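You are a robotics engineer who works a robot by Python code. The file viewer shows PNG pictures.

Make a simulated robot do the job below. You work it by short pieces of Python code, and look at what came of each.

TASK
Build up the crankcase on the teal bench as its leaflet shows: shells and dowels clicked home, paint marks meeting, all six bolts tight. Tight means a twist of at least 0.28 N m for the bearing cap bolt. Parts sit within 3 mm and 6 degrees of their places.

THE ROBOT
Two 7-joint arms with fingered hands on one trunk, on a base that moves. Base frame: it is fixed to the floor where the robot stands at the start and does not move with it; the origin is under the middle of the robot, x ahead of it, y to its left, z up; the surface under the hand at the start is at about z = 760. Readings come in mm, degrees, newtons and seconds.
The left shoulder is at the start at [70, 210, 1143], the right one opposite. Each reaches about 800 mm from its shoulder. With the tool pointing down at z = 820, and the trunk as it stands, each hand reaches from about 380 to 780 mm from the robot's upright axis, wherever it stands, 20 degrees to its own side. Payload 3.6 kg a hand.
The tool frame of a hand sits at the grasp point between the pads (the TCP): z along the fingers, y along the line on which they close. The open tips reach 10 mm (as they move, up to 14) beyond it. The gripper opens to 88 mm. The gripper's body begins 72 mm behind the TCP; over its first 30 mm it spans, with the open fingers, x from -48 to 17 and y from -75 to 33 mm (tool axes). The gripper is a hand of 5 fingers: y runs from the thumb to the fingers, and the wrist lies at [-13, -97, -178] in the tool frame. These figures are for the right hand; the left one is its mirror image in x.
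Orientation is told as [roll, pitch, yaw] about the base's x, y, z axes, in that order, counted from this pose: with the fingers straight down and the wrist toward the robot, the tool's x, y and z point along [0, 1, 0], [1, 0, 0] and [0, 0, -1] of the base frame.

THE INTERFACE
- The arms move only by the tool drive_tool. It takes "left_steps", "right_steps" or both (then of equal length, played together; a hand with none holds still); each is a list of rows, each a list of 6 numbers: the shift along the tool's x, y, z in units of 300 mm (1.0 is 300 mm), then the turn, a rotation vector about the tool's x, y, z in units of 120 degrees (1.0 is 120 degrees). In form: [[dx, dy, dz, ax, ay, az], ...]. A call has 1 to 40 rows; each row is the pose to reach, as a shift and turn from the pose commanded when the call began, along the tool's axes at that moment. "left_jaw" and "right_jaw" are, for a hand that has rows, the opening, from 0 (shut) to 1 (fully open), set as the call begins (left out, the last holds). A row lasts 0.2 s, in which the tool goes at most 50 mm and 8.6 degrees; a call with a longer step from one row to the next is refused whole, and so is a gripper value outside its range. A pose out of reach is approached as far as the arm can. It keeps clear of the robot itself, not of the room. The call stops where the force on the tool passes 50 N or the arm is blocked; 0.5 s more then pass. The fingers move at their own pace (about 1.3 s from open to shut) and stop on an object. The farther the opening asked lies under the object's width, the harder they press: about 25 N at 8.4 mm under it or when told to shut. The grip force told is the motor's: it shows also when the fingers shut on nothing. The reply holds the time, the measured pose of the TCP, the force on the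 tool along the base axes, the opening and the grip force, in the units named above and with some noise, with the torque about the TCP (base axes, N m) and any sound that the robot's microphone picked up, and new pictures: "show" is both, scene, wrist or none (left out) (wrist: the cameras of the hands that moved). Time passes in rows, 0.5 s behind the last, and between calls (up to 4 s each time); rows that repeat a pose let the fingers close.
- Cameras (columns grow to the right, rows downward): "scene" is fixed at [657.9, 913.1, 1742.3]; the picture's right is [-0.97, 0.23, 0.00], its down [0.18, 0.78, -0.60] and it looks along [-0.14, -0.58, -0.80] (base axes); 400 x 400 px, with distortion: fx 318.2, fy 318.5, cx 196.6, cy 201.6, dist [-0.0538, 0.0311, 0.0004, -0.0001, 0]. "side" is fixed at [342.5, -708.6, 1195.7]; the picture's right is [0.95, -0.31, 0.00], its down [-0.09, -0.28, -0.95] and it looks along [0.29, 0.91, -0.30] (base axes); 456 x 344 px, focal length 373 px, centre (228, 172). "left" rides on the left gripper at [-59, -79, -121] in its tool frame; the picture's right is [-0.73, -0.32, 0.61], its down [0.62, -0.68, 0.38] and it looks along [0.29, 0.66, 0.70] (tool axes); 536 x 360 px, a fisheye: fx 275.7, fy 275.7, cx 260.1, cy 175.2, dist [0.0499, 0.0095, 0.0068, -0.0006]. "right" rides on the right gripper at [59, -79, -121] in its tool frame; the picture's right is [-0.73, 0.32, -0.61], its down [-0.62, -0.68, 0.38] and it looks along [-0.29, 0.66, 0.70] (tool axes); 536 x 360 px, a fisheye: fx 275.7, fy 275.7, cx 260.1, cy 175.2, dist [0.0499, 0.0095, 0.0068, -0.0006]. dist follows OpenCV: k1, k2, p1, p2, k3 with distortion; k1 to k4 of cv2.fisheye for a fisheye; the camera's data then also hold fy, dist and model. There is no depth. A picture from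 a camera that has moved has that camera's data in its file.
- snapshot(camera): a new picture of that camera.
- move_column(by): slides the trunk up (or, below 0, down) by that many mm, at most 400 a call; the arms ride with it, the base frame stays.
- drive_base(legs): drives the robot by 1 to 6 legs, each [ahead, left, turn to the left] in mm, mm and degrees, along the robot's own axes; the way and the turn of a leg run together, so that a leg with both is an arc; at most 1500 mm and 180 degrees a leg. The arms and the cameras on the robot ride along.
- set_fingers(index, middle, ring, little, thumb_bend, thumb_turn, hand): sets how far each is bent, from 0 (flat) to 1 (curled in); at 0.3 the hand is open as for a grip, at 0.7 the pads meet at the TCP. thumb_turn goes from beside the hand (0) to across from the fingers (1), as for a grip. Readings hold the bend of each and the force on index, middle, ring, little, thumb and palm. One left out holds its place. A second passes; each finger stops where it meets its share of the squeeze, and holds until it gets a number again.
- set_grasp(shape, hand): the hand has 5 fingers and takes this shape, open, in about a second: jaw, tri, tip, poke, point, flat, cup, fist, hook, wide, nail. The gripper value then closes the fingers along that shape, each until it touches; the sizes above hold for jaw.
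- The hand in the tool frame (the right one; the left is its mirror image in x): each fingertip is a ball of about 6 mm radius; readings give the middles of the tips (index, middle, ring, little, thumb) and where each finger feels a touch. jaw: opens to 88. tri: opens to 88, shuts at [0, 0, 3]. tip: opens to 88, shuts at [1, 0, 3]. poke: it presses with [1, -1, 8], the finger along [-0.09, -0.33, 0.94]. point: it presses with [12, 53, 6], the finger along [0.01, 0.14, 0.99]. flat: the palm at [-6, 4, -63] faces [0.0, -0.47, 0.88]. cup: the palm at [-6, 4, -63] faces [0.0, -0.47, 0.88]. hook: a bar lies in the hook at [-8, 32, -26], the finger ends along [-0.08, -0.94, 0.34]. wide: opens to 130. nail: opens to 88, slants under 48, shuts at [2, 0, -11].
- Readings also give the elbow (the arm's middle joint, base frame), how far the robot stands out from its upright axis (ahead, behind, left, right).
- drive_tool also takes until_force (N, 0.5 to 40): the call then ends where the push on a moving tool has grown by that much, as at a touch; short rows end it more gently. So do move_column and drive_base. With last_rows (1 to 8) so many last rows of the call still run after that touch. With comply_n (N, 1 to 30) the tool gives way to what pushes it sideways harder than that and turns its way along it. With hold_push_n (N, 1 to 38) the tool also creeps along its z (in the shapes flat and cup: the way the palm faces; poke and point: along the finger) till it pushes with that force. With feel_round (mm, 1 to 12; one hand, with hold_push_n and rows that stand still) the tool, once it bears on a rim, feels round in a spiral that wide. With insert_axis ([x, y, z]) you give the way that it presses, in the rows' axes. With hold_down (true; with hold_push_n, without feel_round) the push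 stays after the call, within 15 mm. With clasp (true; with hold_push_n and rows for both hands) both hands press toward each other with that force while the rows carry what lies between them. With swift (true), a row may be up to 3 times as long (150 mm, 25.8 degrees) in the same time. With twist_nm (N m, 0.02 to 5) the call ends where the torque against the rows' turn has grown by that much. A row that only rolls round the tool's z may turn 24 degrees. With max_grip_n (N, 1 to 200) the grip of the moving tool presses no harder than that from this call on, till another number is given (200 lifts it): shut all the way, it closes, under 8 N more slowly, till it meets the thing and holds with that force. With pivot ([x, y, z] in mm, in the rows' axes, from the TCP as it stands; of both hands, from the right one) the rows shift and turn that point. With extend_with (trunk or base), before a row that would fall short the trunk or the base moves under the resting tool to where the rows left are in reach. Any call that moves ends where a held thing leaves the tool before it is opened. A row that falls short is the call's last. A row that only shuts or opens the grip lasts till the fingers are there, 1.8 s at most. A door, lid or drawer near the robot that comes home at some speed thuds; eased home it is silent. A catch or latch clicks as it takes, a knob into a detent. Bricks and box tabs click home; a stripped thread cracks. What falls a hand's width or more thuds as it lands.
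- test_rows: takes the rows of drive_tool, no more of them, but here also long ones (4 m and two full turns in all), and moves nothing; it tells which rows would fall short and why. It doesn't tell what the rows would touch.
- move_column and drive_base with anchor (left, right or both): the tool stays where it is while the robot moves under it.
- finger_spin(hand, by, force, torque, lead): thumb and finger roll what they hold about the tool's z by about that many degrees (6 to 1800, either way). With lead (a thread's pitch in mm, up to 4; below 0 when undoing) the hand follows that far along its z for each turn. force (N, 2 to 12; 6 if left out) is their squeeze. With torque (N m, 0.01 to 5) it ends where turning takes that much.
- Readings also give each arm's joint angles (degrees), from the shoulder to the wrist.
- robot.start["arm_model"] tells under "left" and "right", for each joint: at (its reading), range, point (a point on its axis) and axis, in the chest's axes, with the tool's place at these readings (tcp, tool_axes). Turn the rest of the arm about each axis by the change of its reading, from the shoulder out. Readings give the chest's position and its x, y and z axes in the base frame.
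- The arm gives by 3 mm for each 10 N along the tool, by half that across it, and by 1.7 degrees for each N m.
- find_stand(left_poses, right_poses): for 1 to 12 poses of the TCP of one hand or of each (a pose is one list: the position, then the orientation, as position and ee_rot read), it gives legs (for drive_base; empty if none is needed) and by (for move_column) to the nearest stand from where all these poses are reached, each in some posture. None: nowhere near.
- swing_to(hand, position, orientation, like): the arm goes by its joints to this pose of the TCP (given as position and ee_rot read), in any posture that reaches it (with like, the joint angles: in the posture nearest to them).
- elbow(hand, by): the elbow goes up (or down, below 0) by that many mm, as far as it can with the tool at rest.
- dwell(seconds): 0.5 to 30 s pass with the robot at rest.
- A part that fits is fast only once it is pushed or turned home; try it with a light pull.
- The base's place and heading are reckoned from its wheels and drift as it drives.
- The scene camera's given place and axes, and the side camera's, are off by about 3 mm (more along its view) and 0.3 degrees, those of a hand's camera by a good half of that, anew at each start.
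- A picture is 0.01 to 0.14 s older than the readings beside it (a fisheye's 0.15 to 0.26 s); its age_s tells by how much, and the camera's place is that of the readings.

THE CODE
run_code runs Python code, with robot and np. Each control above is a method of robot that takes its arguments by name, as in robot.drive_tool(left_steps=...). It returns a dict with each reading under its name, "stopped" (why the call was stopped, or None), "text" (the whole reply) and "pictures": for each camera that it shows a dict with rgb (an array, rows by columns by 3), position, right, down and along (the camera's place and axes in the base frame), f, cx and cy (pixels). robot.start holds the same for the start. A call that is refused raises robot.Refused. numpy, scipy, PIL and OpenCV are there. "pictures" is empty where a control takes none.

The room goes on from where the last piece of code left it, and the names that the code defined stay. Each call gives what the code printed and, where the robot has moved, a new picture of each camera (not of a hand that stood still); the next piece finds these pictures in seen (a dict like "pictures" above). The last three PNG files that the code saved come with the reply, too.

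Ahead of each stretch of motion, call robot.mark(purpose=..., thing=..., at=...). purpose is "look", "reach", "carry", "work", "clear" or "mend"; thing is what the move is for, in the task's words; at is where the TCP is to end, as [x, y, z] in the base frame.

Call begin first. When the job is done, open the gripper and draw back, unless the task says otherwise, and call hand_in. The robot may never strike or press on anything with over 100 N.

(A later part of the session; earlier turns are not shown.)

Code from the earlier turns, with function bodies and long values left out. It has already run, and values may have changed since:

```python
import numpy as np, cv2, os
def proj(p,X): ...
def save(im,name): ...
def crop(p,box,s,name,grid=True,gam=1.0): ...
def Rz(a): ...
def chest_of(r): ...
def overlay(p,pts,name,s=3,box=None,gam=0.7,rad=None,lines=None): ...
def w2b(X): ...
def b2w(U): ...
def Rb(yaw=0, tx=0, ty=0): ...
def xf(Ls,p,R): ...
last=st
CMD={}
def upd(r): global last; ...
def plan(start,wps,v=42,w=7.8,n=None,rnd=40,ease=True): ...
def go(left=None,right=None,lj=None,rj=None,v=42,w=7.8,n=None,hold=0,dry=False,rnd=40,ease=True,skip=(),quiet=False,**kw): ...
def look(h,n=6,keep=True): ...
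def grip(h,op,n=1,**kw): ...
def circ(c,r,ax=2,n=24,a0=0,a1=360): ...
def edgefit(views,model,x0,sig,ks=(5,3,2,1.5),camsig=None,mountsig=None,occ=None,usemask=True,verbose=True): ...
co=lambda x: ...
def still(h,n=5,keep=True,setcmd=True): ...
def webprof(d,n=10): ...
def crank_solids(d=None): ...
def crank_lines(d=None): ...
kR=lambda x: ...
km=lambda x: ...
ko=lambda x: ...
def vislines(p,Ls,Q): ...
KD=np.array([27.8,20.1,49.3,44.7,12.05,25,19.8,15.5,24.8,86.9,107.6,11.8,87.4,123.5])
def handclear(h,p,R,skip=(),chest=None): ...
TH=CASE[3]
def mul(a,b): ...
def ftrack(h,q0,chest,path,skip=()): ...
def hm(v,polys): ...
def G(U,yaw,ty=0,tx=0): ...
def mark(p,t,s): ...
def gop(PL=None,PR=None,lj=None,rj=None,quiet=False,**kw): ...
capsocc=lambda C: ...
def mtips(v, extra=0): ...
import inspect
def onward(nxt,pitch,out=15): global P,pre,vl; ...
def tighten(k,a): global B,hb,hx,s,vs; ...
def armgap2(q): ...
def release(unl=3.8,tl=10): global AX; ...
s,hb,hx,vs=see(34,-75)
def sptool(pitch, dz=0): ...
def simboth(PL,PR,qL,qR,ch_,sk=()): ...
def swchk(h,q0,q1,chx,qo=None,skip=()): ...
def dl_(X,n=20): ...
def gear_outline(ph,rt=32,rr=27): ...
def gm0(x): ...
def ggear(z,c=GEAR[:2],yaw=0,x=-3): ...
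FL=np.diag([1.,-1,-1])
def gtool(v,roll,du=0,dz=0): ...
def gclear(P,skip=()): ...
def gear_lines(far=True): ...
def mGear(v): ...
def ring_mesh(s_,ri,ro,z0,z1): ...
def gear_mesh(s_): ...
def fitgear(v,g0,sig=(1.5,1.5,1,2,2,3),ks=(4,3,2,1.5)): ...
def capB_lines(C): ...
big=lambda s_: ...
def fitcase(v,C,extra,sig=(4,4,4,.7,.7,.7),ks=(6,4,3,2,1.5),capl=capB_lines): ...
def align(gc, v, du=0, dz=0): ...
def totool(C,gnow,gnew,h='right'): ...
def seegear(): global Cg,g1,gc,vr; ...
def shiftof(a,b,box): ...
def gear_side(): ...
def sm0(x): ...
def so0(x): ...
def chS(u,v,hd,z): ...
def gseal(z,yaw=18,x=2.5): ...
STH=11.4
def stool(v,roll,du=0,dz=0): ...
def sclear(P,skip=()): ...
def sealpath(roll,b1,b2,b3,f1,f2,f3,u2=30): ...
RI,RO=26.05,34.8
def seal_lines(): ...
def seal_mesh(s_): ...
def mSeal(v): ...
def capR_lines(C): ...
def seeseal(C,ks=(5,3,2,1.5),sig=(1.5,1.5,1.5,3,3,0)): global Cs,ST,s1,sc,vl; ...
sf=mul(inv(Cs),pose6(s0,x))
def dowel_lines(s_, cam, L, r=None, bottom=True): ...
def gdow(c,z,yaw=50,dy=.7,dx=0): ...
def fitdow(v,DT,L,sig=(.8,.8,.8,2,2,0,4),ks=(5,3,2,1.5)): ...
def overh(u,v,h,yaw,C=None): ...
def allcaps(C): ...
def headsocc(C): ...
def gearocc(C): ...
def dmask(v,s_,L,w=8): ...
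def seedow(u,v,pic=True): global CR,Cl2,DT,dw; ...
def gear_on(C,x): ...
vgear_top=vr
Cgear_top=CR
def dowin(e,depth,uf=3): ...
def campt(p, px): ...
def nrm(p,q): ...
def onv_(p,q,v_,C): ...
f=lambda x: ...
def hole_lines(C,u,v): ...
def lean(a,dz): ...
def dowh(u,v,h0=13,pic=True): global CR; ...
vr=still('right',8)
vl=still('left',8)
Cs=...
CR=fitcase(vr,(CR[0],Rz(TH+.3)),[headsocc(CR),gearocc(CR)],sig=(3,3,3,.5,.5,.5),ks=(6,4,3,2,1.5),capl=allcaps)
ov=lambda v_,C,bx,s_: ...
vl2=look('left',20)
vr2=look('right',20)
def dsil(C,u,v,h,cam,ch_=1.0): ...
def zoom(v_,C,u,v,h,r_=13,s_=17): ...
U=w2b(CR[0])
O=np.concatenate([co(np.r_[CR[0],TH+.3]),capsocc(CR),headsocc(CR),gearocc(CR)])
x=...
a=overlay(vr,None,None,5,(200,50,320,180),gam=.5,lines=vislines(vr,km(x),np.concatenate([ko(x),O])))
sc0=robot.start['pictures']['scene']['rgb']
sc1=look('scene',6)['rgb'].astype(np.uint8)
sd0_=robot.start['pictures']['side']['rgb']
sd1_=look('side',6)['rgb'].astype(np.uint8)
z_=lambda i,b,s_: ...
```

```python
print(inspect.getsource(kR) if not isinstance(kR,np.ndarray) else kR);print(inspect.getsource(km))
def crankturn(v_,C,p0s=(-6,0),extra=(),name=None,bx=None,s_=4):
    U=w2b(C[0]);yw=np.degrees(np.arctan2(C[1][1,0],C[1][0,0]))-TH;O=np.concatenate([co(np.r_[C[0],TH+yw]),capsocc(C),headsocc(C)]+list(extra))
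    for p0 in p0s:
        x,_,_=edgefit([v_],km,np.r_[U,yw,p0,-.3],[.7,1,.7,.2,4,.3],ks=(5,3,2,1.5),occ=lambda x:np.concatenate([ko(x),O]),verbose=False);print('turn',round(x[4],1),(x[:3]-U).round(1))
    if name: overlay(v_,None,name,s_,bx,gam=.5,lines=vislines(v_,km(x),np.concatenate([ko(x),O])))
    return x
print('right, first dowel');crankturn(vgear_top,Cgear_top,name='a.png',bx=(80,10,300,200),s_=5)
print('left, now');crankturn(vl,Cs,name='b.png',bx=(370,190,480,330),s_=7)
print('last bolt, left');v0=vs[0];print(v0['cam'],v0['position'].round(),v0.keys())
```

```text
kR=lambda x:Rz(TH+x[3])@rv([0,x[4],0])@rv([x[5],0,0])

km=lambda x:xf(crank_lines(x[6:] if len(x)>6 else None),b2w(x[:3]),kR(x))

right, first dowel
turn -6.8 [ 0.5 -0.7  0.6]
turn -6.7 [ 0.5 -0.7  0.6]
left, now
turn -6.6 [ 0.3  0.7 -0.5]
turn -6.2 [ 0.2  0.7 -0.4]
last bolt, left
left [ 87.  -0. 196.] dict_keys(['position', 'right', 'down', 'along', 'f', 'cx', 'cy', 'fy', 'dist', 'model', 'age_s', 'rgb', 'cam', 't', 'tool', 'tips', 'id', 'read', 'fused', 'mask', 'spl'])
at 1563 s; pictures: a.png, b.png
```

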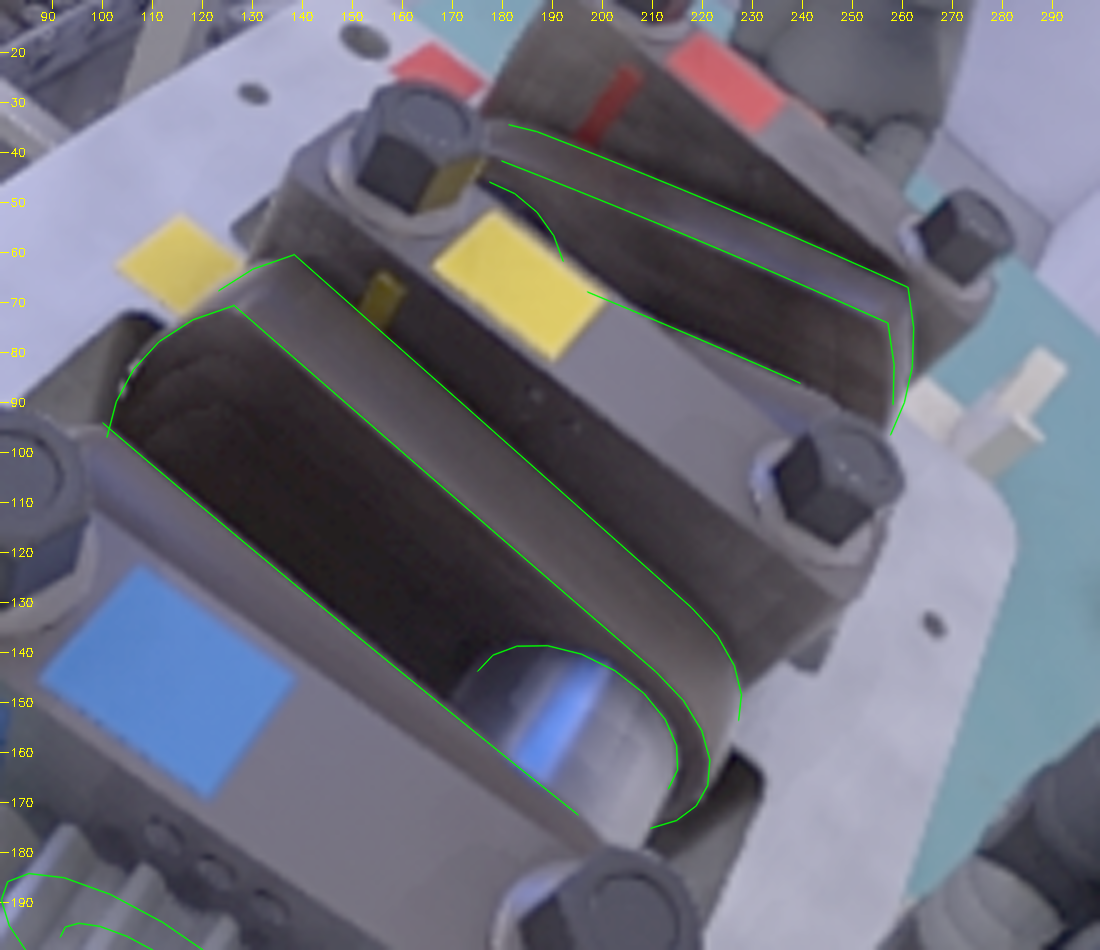

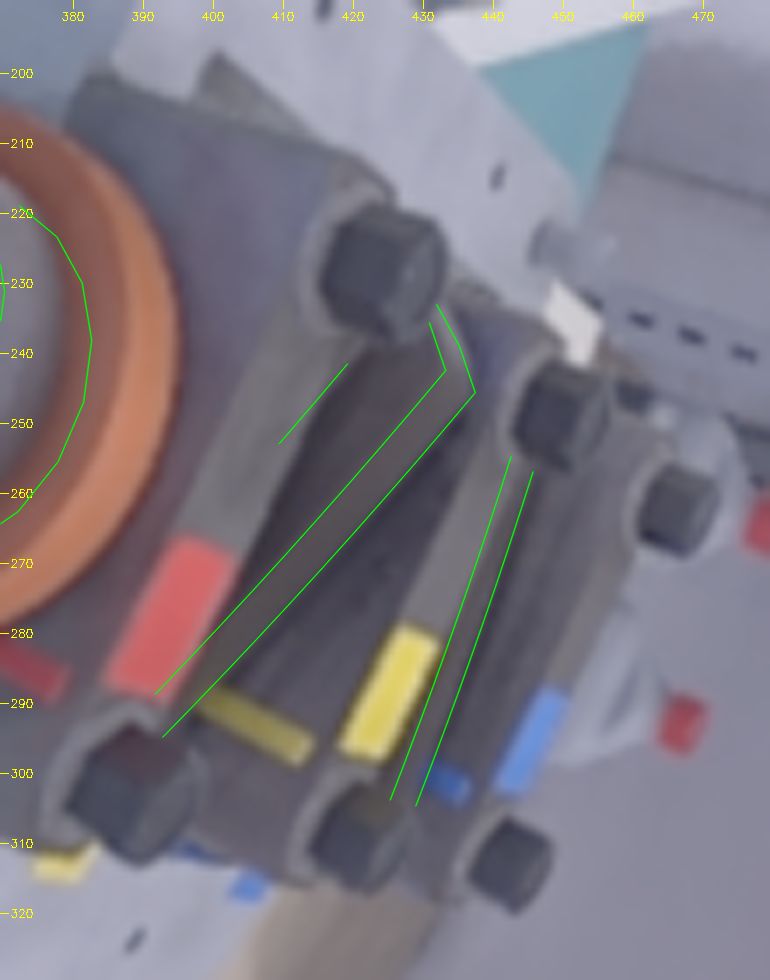

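```python
import inspect
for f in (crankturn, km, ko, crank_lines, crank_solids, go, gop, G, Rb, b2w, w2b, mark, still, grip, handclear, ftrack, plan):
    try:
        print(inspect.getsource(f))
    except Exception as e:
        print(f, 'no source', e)
vr=still('right',4); vl=still('left',4)
print(type(vr), vr.keys() if hasattr(vr,'keys') else None)
```

```text
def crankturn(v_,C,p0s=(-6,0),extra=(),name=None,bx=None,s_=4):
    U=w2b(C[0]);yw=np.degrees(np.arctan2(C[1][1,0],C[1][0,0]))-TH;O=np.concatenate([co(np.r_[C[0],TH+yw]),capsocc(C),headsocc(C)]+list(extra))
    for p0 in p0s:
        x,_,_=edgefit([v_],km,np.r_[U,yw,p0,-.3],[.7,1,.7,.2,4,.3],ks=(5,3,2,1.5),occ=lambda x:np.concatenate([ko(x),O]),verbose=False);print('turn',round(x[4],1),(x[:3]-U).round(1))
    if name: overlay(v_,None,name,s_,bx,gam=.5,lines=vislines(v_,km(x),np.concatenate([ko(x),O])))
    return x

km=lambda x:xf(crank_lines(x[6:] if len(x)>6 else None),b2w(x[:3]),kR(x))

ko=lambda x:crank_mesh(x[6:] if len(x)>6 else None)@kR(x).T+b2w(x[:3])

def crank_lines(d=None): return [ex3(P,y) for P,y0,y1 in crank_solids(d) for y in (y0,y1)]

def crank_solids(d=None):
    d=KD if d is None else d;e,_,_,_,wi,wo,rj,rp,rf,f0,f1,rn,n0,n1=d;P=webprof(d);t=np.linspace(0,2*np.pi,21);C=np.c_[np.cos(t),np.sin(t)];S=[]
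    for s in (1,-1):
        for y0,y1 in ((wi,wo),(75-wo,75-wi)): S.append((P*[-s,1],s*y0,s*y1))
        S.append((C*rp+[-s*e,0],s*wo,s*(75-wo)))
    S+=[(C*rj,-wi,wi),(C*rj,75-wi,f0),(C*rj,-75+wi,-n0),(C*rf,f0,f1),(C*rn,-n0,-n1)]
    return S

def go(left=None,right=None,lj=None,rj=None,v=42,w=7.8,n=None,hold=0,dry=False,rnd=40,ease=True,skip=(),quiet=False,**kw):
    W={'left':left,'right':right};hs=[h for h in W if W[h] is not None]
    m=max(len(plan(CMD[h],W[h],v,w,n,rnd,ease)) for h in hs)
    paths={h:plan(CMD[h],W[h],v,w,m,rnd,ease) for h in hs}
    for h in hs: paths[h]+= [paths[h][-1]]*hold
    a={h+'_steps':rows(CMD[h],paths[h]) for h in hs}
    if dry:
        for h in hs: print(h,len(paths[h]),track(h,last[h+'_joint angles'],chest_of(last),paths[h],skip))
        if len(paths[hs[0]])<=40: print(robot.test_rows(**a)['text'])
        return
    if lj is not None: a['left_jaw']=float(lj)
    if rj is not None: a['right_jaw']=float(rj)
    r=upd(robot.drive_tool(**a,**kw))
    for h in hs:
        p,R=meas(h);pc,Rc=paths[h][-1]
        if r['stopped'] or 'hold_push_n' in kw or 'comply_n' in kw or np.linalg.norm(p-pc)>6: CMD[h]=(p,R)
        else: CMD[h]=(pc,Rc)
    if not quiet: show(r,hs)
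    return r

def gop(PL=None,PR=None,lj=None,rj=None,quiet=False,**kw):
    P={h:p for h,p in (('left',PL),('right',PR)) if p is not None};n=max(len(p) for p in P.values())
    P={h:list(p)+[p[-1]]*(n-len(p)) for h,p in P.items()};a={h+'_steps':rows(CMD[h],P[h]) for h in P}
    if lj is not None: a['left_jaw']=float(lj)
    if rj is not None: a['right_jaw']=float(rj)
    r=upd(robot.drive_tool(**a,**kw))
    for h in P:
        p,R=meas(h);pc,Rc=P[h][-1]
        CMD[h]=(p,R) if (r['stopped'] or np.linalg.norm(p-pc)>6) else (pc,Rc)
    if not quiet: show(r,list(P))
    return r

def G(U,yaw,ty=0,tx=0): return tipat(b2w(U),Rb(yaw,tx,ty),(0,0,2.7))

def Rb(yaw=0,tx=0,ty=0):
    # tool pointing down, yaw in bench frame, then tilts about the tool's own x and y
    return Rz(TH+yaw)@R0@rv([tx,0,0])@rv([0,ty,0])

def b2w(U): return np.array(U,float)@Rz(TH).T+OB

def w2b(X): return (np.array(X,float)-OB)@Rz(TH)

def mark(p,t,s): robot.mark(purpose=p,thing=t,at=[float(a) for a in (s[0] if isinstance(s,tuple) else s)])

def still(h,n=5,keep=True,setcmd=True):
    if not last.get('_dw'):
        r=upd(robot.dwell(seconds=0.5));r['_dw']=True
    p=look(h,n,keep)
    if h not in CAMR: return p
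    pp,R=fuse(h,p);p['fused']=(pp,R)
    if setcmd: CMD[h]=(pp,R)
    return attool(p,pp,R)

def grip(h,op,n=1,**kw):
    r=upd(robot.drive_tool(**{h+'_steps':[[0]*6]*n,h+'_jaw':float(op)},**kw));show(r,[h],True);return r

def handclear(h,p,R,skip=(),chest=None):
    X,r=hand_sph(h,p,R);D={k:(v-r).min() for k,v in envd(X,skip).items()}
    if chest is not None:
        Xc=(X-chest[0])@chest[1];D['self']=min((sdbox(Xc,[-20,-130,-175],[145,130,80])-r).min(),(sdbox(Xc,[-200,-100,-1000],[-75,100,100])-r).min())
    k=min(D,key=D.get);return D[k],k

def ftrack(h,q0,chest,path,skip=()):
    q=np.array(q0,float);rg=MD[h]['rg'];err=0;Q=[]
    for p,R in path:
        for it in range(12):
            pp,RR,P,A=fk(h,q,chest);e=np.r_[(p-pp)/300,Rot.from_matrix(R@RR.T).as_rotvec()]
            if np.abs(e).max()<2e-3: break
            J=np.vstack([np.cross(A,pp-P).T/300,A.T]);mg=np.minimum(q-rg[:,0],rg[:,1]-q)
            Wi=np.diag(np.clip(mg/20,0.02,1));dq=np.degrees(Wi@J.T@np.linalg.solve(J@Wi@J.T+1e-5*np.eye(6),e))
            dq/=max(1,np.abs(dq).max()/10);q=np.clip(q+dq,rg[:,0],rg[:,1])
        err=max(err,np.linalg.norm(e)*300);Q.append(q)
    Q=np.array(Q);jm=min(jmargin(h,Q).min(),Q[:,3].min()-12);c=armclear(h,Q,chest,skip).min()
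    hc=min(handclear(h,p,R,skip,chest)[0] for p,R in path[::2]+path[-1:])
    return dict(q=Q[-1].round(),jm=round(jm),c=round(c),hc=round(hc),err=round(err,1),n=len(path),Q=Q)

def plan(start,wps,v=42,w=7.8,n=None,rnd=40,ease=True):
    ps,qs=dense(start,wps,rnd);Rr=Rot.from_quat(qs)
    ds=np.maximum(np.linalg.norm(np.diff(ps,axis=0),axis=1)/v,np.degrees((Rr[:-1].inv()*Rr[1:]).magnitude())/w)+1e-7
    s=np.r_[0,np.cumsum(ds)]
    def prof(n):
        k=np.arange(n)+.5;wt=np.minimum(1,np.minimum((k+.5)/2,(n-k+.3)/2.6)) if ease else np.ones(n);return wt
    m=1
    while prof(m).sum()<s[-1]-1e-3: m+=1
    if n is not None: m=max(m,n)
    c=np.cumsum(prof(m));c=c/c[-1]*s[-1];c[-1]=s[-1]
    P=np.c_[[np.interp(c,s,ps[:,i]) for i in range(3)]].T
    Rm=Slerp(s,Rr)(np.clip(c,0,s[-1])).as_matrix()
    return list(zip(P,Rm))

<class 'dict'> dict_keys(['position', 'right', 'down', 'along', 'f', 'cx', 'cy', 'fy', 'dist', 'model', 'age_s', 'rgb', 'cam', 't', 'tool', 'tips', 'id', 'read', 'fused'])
at 1563 s; pictures: none, as the robot has not moved
```

```python
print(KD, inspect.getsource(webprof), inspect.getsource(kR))
print(webprof(KD).round(1))
vr=still('right',8); mtips(vr)
CR=fitcase(vr,(CR[0],Rz(TH+.3)),[headsocc(CR),gearocc(CR)],sig=(3,3,3,.5,.5,.5),capl=allcaps)
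print(w2b(CR[0]))
x=crankturn(vr,CR,name='a.png',s_=2)
print(x)
save(vl['rgb'],'b.png') if False else None
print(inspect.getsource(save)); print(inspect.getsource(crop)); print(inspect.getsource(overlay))
```

```text
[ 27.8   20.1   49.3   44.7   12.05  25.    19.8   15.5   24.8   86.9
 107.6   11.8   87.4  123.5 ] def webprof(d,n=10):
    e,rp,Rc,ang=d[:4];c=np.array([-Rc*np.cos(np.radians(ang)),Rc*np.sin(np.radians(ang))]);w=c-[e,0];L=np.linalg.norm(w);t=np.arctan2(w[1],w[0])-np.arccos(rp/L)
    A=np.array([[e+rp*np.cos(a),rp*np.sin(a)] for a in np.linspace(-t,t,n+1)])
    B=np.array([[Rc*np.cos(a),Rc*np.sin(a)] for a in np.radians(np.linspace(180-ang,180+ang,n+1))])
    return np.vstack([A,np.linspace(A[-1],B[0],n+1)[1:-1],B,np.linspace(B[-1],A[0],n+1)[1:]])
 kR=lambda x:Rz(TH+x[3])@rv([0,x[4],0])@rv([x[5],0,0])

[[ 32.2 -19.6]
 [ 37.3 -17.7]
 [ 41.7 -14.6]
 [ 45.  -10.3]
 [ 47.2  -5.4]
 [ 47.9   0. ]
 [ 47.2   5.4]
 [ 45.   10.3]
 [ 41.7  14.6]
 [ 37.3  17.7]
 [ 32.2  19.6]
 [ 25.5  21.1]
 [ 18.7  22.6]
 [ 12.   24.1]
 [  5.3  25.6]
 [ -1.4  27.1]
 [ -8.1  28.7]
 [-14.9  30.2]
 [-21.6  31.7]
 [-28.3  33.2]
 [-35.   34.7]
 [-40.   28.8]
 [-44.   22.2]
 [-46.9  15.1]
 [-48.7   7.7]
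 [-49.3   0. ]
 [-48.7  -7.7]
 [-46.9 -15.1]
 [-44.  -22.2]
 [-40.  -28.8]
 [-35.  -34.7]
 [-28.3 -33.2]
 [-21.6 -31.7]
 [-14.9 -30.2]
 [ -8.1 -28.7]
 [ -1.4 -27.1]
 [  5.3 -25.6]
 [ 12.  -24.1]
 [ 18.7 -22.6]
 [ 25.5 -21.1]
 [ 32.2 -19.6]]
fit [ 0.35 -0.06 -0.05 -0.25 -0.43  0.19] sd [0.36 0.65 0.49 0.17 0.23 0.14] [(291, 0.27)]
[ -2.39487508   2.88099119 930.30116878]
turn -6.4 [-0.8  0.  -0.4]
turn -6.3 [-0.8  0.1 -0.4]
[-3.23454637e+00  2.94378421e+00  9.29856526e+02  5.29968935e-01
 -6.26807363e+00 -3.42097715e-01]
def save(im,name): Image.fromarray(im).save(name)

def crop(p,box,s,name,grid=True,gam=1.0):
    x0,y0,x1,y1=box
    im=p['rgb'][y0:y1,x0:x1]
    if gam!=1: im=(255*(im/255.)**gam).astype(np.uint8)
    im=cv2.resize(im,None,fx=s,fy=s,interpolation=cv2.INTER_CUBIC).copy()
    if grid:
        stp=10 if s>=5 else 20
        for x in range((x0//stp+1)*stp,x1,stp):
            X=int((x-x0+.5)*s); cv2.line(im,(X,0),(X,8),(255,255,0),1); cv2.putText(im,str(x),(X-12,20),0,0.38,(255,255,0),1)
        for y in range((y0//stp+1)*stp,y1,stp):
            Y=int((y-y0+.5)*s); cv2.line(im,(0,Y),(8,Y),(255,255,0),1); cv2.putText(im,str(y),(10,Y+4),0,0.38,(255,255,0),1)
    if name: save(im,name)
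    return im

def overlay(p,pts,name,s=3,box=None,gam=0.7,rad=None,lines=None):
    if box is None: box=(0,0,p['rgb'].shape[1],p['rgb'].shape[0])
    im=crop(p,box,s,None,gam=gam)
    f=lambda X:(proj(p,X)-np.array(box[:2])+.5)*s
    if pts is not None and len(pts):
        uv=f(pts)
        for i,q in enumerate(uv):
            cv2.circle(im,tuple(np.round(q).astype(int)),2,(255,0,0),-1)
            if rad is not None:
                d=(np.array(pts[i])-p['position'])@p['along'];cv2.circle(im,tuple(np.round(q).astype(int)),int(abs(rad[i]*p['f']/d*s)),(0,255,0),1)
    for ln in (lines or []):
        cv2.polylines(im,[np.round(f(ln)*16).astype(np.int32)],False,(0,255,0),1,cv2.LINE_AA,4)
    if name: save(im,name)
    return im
at 1563 s; pictures: a.png
```

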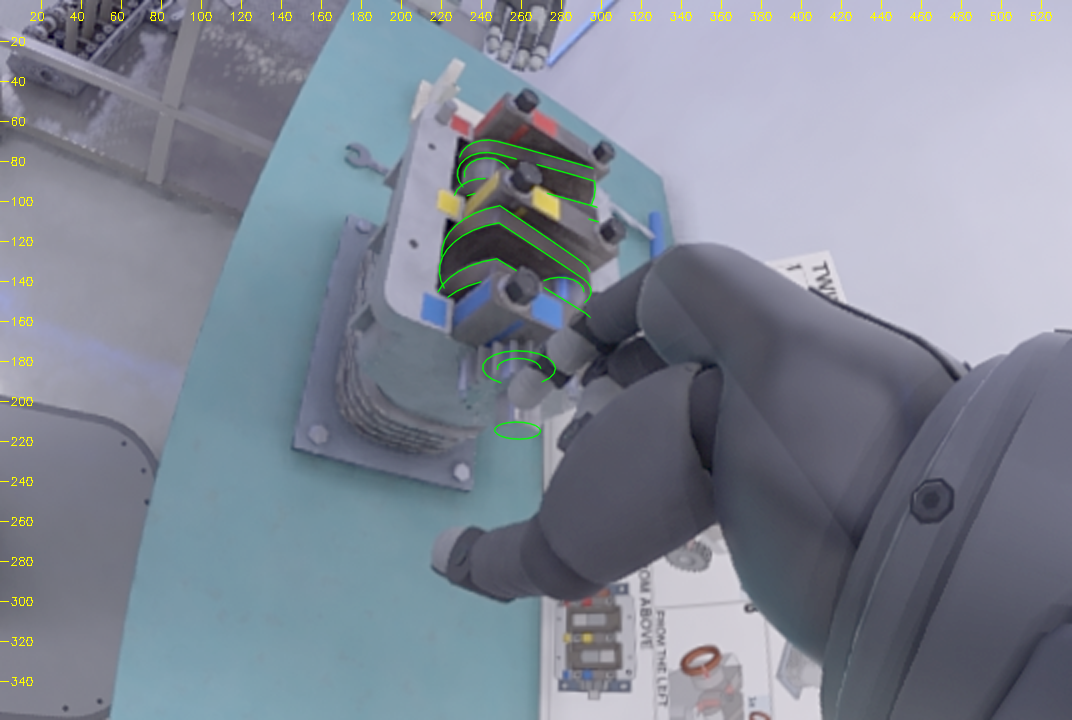

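```python
Uc=w2b(CR[0]); xk=x.copy()
pin=w2b(b2w(xk[:3])+kR(xk)@np.array([27.8,-37.5,0])); print('pin centre',pin.round(1))
for yaw in (35,45,55):
    A=G([pin[0]-18,pin[1]-22,1012],yaw+4); B=G([pin[0],pin[1],pin[2]+22.7+32],yaw); Cc=G([pin[0],pin[1],pin[2]+22.7+10],yaw)
    path=plan(CMD['right'],[A,B,Cc],v=30,rnd=20)
    f=ftrack('right',last['right_joint angles'],chest_of(last),path); f.pop('Q'); print(yaw,f)
print(last['text'])
```

```text
pin centre [ 24.7 -34.3 933.1]
35 {'q': array([ 28.,   4., -73.,  94.,   1., -73.,  49.]), 'jm': 1, 'c': 50, 'hc': 11, 'err': np.float64(0.7), 'n': 9}
45 {'q': array([ 31.,   7., -74.,  95.,   8., -68.,  40.]), 'jm': 7, 'c': 51, 'hc': 11, 'err': np.float64(0.7), 'n': 9}
55 {'q': array([ 34.,   9., -75.,  94.,  17., -62.,  31.]), 'jm': 11, 'c': 52, 'hc': 11, 'err': np.float64(0.7), 'n': 9}
clock: 1563.3
left_position: [400.4, 495.4, 956.5]
left_ee_rot: [-60.5, 56.5, 36.2]
left_force: [-0.4, -0.1, 0.2]
left_mean force: [0.28, -0.1, -0.05]
left_torque: [0.0, -0.03, -0.02]
left_gripper_width: 30.0
left_finger_force: 0.1
left_shape: jaw
left_bend: [0.56, 0.56, 0.56, 0.56, 0.57, 1.0]
left_finger forces: [0.0, 0.0, 0.1, 0.0, 0.1, 0.0]
left_fingertips: [[-4.8, 21.3, 2.2], [9.0, 20.5, 3.7], [23.0, 22.6, 0.1], [36.3, 23.6, -9.4], [0.3, -21.5, 2.7]]
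left_joint angles: [5.3, 63.0, -32.7, 68.0, 123.1, -60.6, 27.9]
left_elbow: [111.1, 496.6, 1244.4]
right_position: [426.1, 107.4, 1022.8]
right_ee_rot: [-0.2, -0.1, 80.3]
right_force: [0.1, 0.1, 0.2]
right_mean force: [0.04, -0.43, 0.34]
right_torque: [-0.02, -0.03, 0.01]
right_gripper_width: 44.4
right_finger_force: 0.1
right_shape: tip
right_bend: [0.5, 0.93, 0.95, 0.97, 0.5, 1.0]
right_finger forces: [0.0, 0.0, 0.1, 0.0, 0.0, 0.1]
right_fingertips: [[0.6, 28.5, 2.3], [-6.2, -2.5, -40.2], [-21.4, -6.4, -46.0], [-29.6, -7.5, -51.6], [-0.2, -28.7, 3.1]]
right_joint angles: [28.4, 38.1, -77.7, 134.5, 19.9, -66.7, 26.6]
right_elbow: [478.2, -278.0, 1170.8]
trunk travel left (down, up): [-932.0, 8.0]
robot x, y, heading: [163.9, 10.7, 19.7]
stands out: [425.0, 267.0, 597.0, 442.0]
chest position: [166.8, 14.5, 1395.6]
chest axes: [[0.9427, 0.3337, -0.0016], [-0.3337, 0.9427, -0.0012], [0.0011, 0.0017, 1.0]]
at 1563 s; pictures: none, as the robot has not moved
```

```python
yaw=50
A=G([pin[0]-18,pin[1]-22,1010],yaw+3); B=G([pin[0],pin[1],pin[2]+22.7+32],yaw); Cc=G([pin[0],pin[1],pin[2]+22.7+10],yaw)
mark('reach','crankshaft',Cc)
r=go(right=[A,B,Cc],rj=0.0,v=26,rnd=20,max_grip_n=6)
vr=still('right',8); vl=still('left',6)
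crop(vr,(120,20,460,300),3,'a.png',gam=.7); crop(vl,(200,20,500,260),3,'b.png',gam=.7)
print(last['right_fingertips'],w2b(vr['fused'][0]))
```

```text
t 1565.9 stopped: None
right pos [491.5 264.7 967.6] bench [ 22.9 -35.8 967.6] rot [0.0, 0.0, 62.2] F [-0.7, 0.6, 0.4] T [-0.02, 0.0, 0.01] w 0.1 gf 5.9 ff [0.0, 0.1, 0.0, 0.1, 0.0, 0.1] 
   q [31.8, 8.0, -74.3, 95.7, 11.7, -65.5, 36.3] clear 12.0 heads
   right joints allow a turn about the tool's z of : [30.0, -120.0]
[[2.1, 3.0, 3.2], [-7.1, -3.5, -43.0], [-20.9, -5.2, -49.7], [-31.0, -7.2, -54.0], [-0.1, -4.9, 3.3]] [ 24.089251   -35.37905768 968.68790046]
at 1577 s; pictures: scene, right, side, a.png, b.png
```

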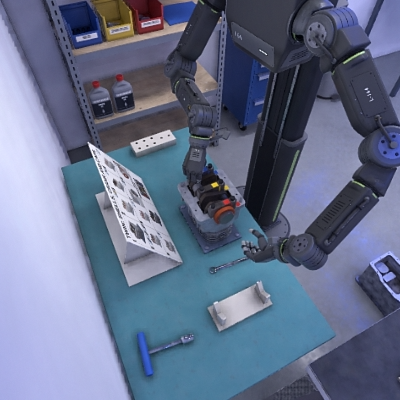

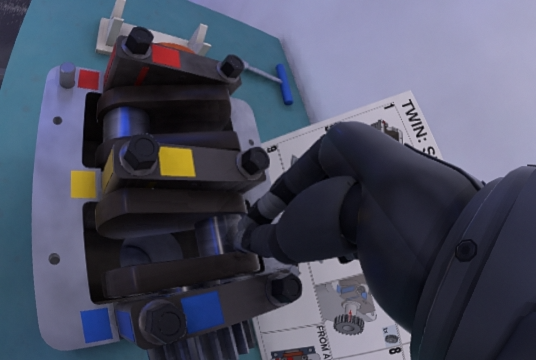

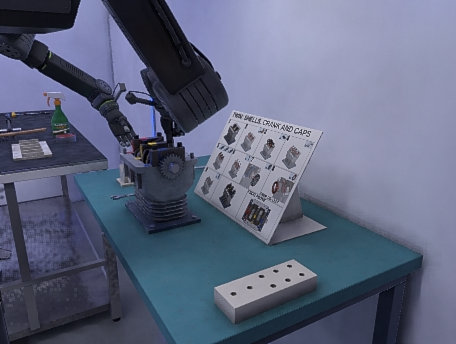

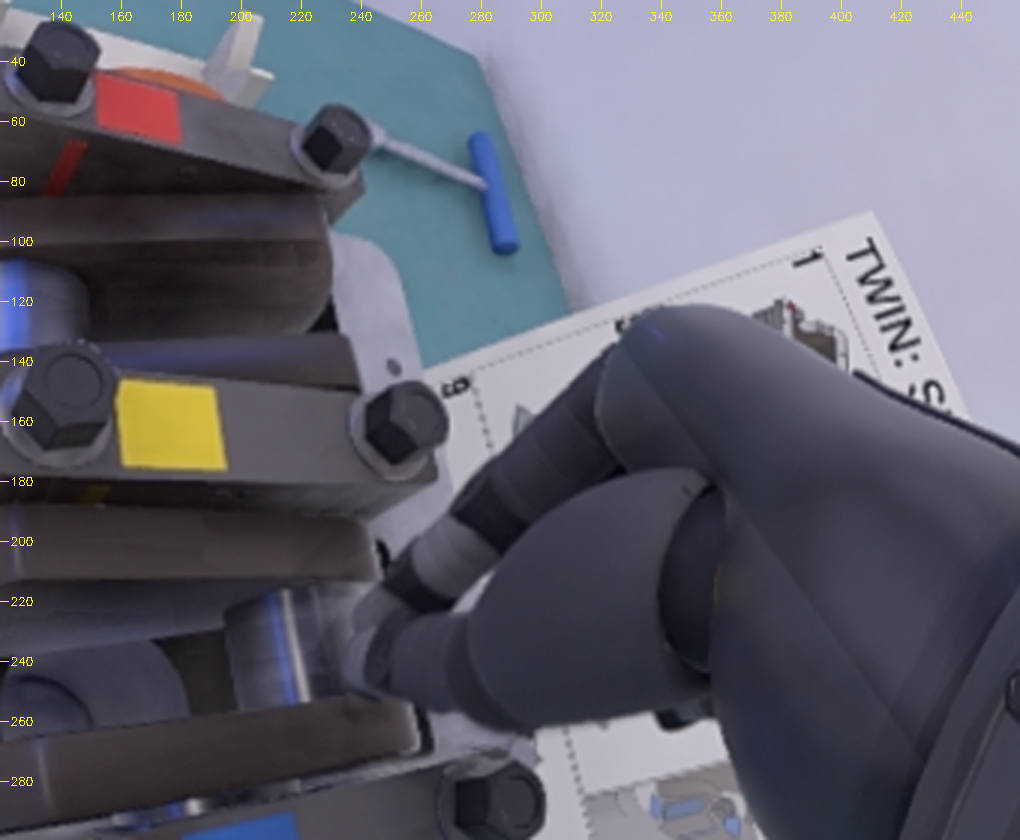

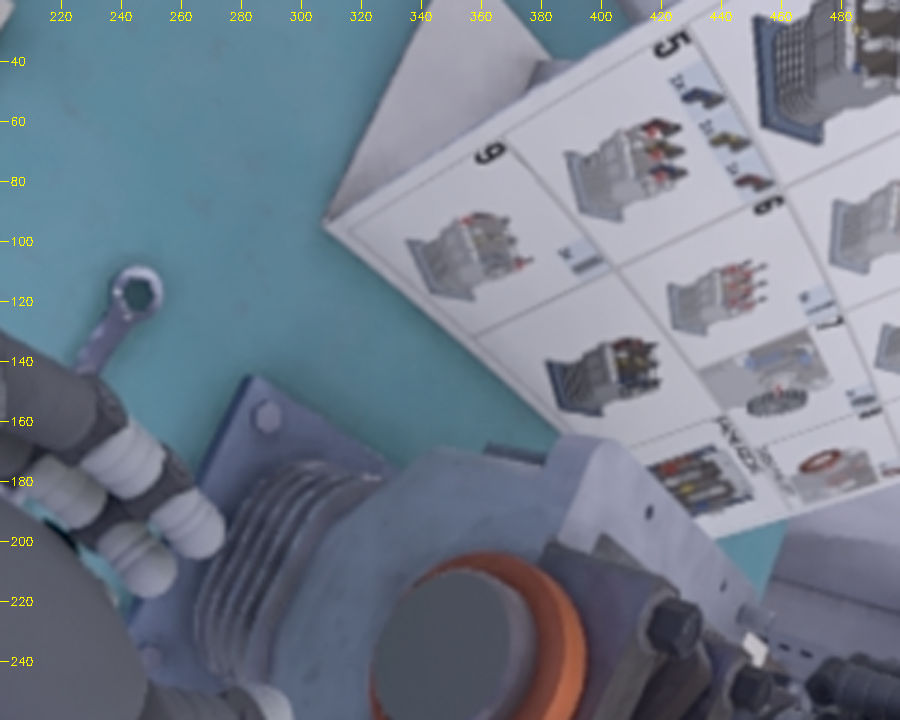

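```python
def mshut(v):
    hm(v,[[(232,225),(250,200),(320,128),(345,118),(536,160),(536,360),(400,360),(360,285),(300,272),(262,258),(236,250)]])
mshut(vr)
CR=fitcase(vr,(CR[0],Rz(TH+.3)),[headsocc(CR),gearocc(CR)],sig=(3,3,3,.5,.5,.5),capl=allcaps)
print('case',w2b(CR[0]).round(1))
x=crankturn(vr,CR,name='a.png',s_=3,bx=(20,20,340,350))
pin=w2b(b2w(x[:3])+kR(x)@np.array([27.8,-37.5,0])); print('pin centre',pin.round(1))
p,R=vr['tool']; T=np.array(last['right_fingertips'])[[0,4]]
for t in T: print('tip rel pin',(w2b(p+R@t)-pin).round(1))
```

```text
fit [-0.12 -0.48  0.13  0.06 -0.03  0.3 ] sd [0.07 0.07 0.12 0.1  0.13 0.05] [(360, 0.28)]
case [ -2.5   2.4 930.4]
turn -5.7 [-0.4  0.7 -0.3]
turn -5.6 [-0.4  0.6 -0.3]
pin centre [ 25.1 -34.2 933.1]
tip rel pin [-0.7  2.5 32.4]
tip rel pin [-4.1 -5.  32.3]
at 1577 s; pictures: a.png
```

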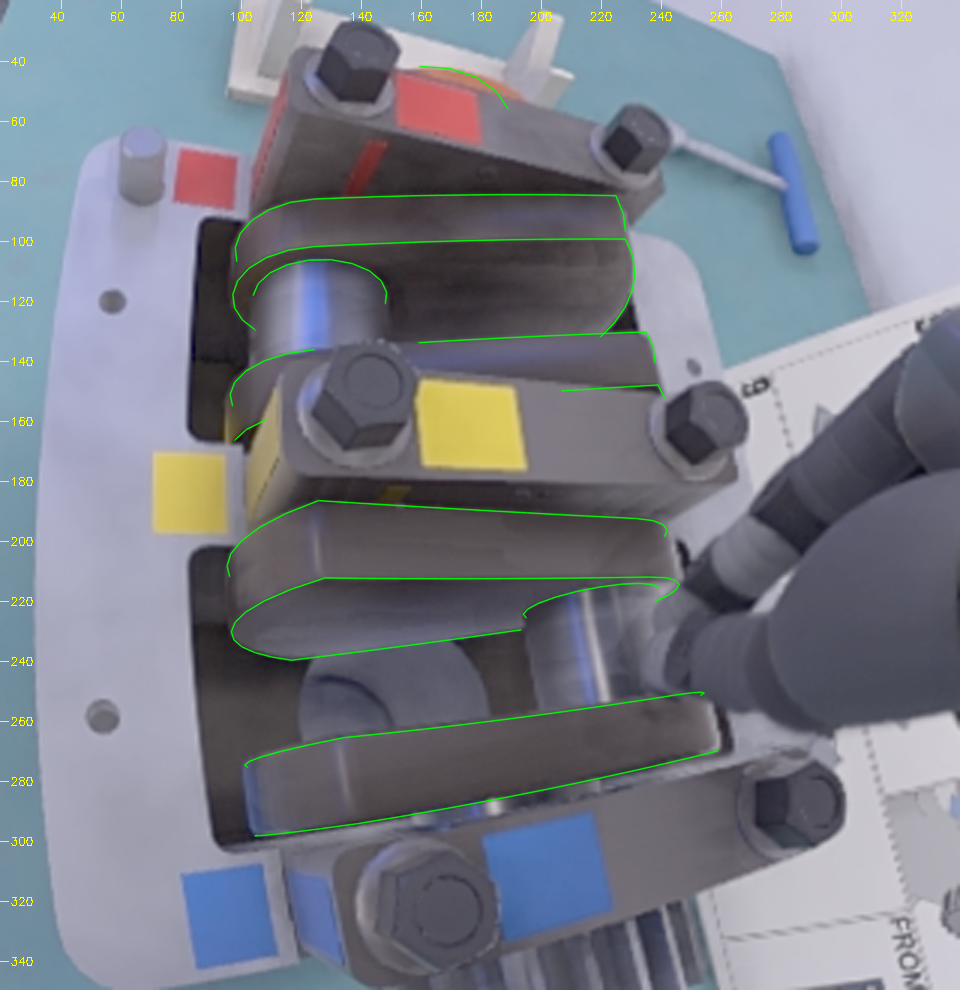

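```python
p0,R_=CMD['right']
d=lambda du,dv,dz:(p0+Rz(TH)@np.array([du,dv,dz]),R_)
P=[d(1.4,.7,-3),d(2.4,1.2,-6),d(2.4,1.2,-8),d(2.4,1.2,-9),d(2.4,1.2,-10),d(2.4,1.2,-10.8),d(2.4,1.2,-11.5),d(2.4,1.2,-12)]
mark('work','crankshaft',P[-1])
r=gop(PR=P,until_force=5)
def kturn(name='a.png'):
    global CR,vr,x,pin
    vr=still('right',8,setcmd=False); mshut(vr)
    CR=fitcase(vr,(CR[0],Rz(TH+.3)),[headsocc(CR),gearocc(CR)],sig=(3,3,3,.5,.5,.5),capl=allcaps)
    x=crankturn(vr,CR,name=name,s_=3,bx=(20,10,340,350))
    pin=w2b(b2w(x[:3])+kR(x)@np.array([27.8,-37.5,0])); print('case',w2b(CR[0]).round(1),'pin centre',pin.round(1))
    p,R=vr['tool']; T=np.array(last['right_fingertips'])[[0,4]]
    for t in T: print('tip rel pin',(w2b(p+R@t)-pin).round(1))
    print(last['right_mean force'],last['right_finger forces'])
kturn()
```

```text
t 1579.7 stopped: None
right pos [493.8 267.8 958.2] bench [ 25.8 -33.2 958.2] rot [0.0, -0.1, 62.2] F [-0.9, -0.5, 3.1] T [-0.05, 0.0, -0.04] w 0.1 gf 5.7 ff [0.0, 0.0, 0.0, 0.0, 0.0, 0.0] 
   q [31.5, 7.5, -74.4, 93.2, 11.3, -63.5, 36.0] clear 2.0 heads
   right joints allow a turn about the tool's z of : [30.0, -120.0]
fit [-0.31 -0.22 -0.62  0.03  0.01  0.21] sd [0.07 0.07 0.11 0.1  0.13 0.05] [(367, 0.31)]
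turn -5.3 [-0.3  0.6 -0.2]
turn -5.2 [-0.3  0.6 -0.2]
case [ -2.8   2.2 929.8] pin centre [ 24.8 -34.5 932.3]
tip rel pin [ 2.   3.5 22.4]
tip rel pin [-1.6 -2.8 22. ]
[-0.4, -0.29, 3.84] [0.0, 0.0, 0.1, 0.0, 0.0, 0.1]
at 1586 s; pictures: scene, right, side, a.png
```

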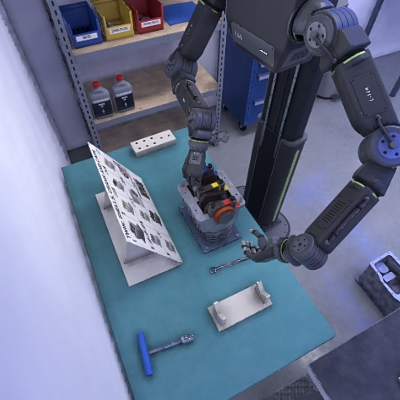

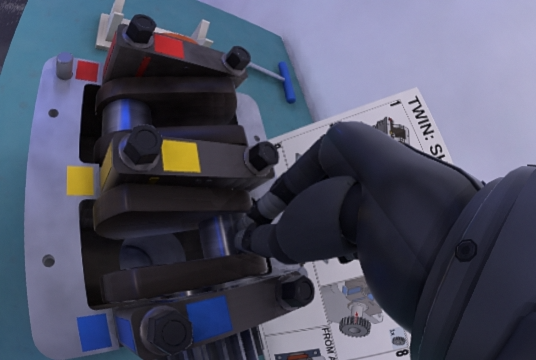

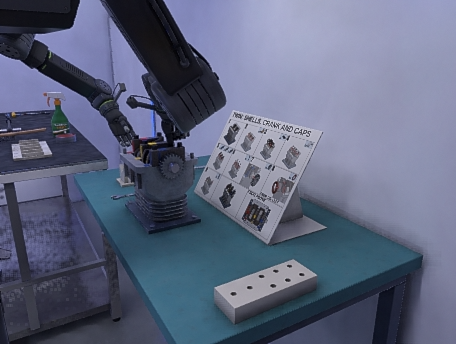

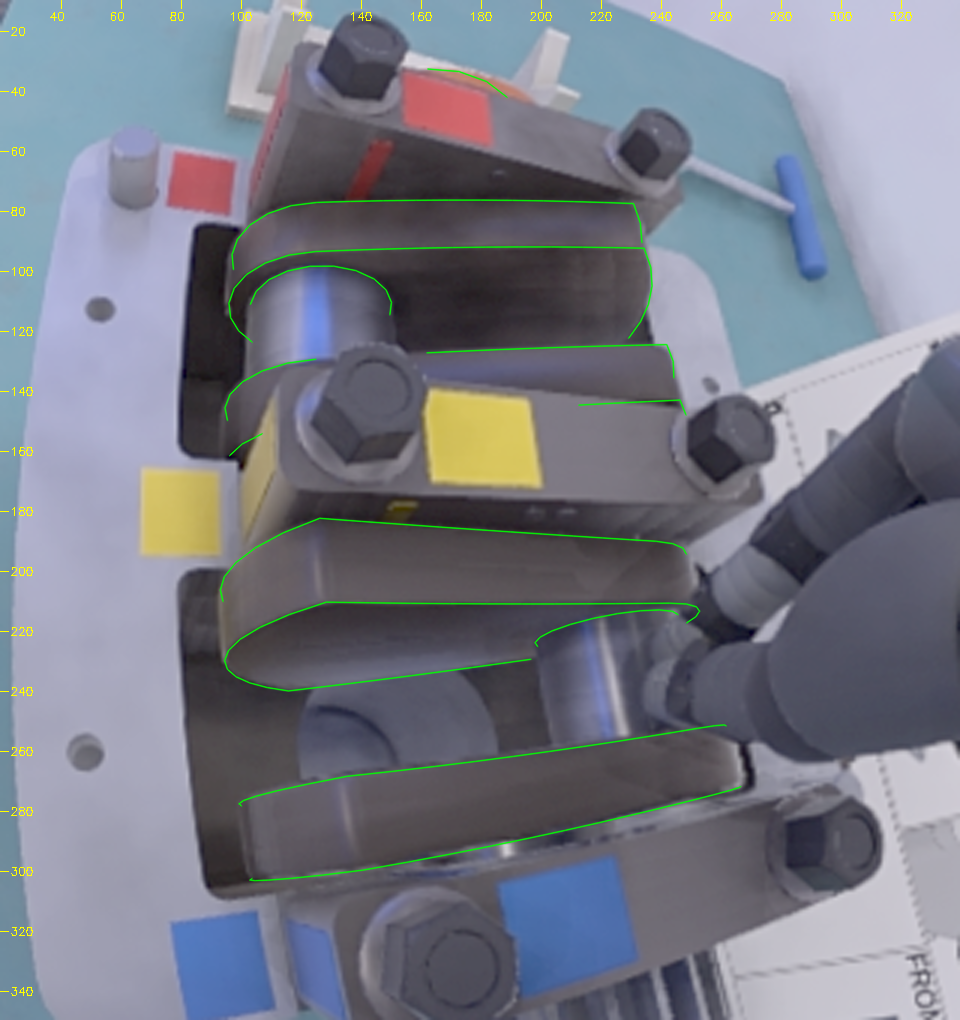

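```python
P=[d(2.4,1.2,-12-k) for k in (.8,1.6,2.4,3.2,4)]
mark('work','crankshaft',P[-1])
r=gop(PR=P,until_force=9); print(r.get('heard'))
kturn()
```

```text
t 1588.7 stopped: None
right pos [493.9 268.7 957.4] bench [ 26.1 -32.4 957.4] rot [0.0, -0.1, 62.2] F [-1.7, -1.6, 11.9] T [-0.11, 0.02, 0.0] w 0.1 gf 6.2 ff [0.1, 0.1, 0.0, 0.0, 16.6, 0.0] 
   q [31.5, 7.2, -74.4, 92.6, 11.4, -63.1, 35.8] clear 1.0 heads
   right_touch : [None, None, None, None, [-3.0, -5.7, 7.3]]
   right joints allow a turn about the tool's z of : [30.0, -120.0]
None
fit [ 0.19  0.31  0.91  0.01 -0.03  0.21] sd [0.06 0.07 0.11 0.1  0.13 0.05] [(356, 0.33)]
turn -4.2 [-0.3  0.7 -0.3]
turn -4.1 [-0.3  0.7 -0.3]
case [ -2.6   2.5 930.7] pin centre [ 25.1 -34.1 932.6]
tip rel pin [ 1.9  3.7 22.2]
tip rel pin [-0.3 -4.1 21.6]
[-1.25, -1.86, 12.83] [0.0, 0.0, 0.1, 0.0, 16.9, 0.0]
at 1589 s; pictures: scene, side, a.png
```

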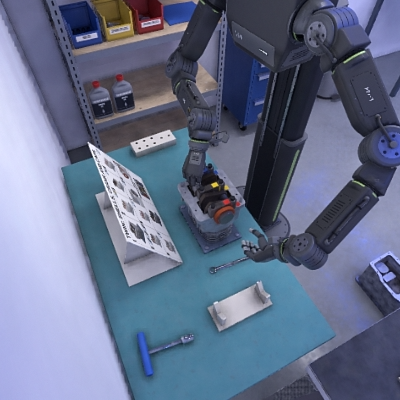

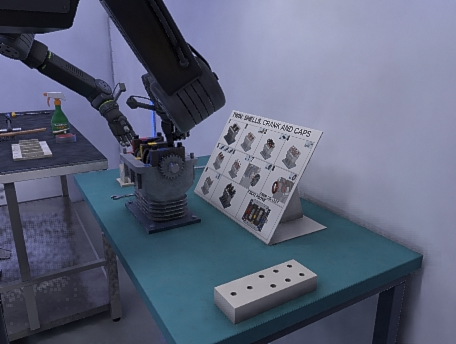

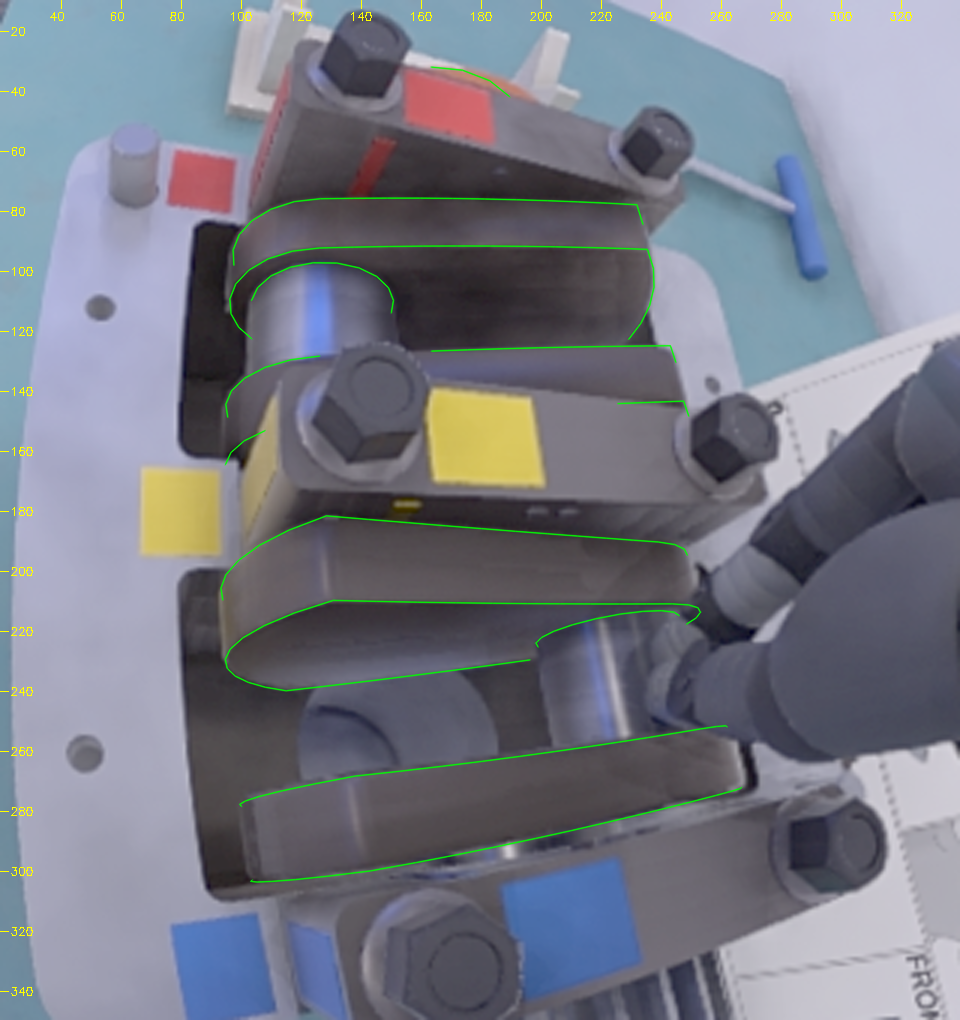

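```python
r=upd(robot.dwell(seconds=1.0)); r['_dw']=True
kturn(None)
vl=still('left',8)
hm(vl,[[(0,100),(200,112),(245,150),(280,195),(262,225),(300,250),(300,285),(215,300),(150,360),(0,360)]])
xl=crankturn(vl,Cs,name='b.png',s_=4,bx=(300,170,536,360))
print(last['clock'])
```

```text
fit [ 0.   -0.04  0.01  0.04 -0.01  0.21] sd [0.06 0.07 0.11 0.1  0.13 0.05] [(358, 0.3)]
turn -4.4 [-0.4  0.6 -0.1]
turn -4.3 [-0.4  0.6 -0.1]
case [ -2.6   2.4 930.7] pin centre [ 25.  -34.2 932.9]
tip rel pin [ 2.   3.8 21.9]
tip rel pin [-0.2 -3.9 21.3]
[-1.46, -1.75, 12.69] [0.0, 0.1, 0.0, 0.0, 16.5, 0.0]
turn -4.8 [ 0.   0.6 -0.4]
turn -4.3 [-0.1  0.6 -0.3]
1590.2
at 1590 s; pictures: scene, side, b.png
```

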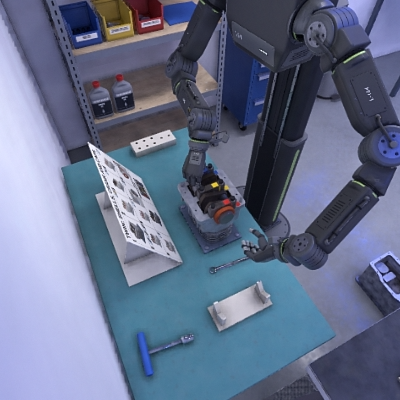

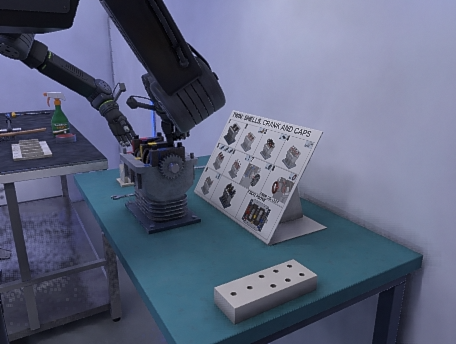

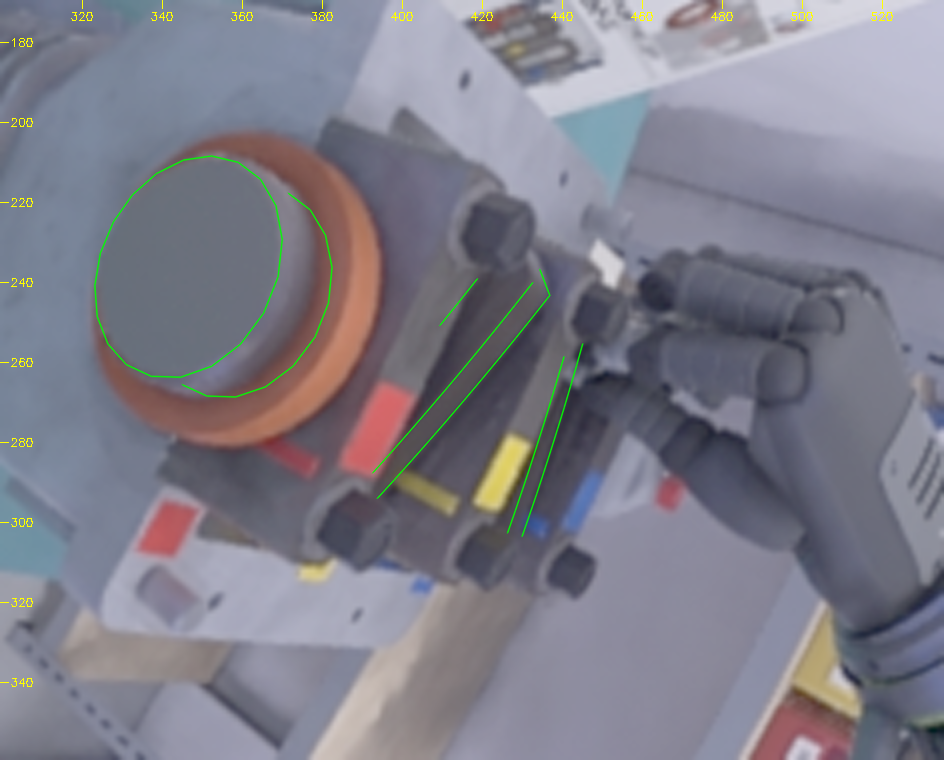

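```python
P=[d(2.4,1.2,-16-k) for k in (.5,1,1.5,2)]
mark('work','crankshaft',P[-1])
r=gop(PR=P,until_force=8); print(r.get('heard'))
kturn()
```

```text
t 1591.3 stopped: None
right pos [493.6 268.1 957.2] bench [ 25.7 -32.9 957.2] rot [-0.1, -0.1, 62.2] F [-0.7, -2.1, 14.3] T [-0.13, 0.01, 0.0] w 0.1 gf 6.1 ff [0.0, 0.0, 0.0, 0.1, 17.9, 0.1] 
   q [31.4, 7.1, -74.4, 92.5, 11.2, -63.1, 35.8] clear 1.0 heads
   right_touch : [None, None, None, None, [-3.3, -6.1, 8.0]]
   right joints allow a turn about the tool's z of : [30.0, -120.0]
None
fit [-0.28 -0.22  0.35 -0.01 -0.03  0.15] sd [0.06 0.07 0.11 0.1  0.13 0.05] [(359, 0.33)]
turn -3.1 [-0.3  0.8 -0.4]
turn -3.0 [-0.3  0.8 -0.4]
case [ -2.9   2.2 931.1] pin centre [ 24.8 -34.3 932.3]
tip rel pin [ 1.7  4.  22.2]
tip rel pin [-0.5 -3.8 21.6]
[-1.03, -2.37, 14.86] [0.1, 0.0, 0.0, 0.0, 17.9, 0.1]
at 1592 s; pictures: scene, side, a.png
```

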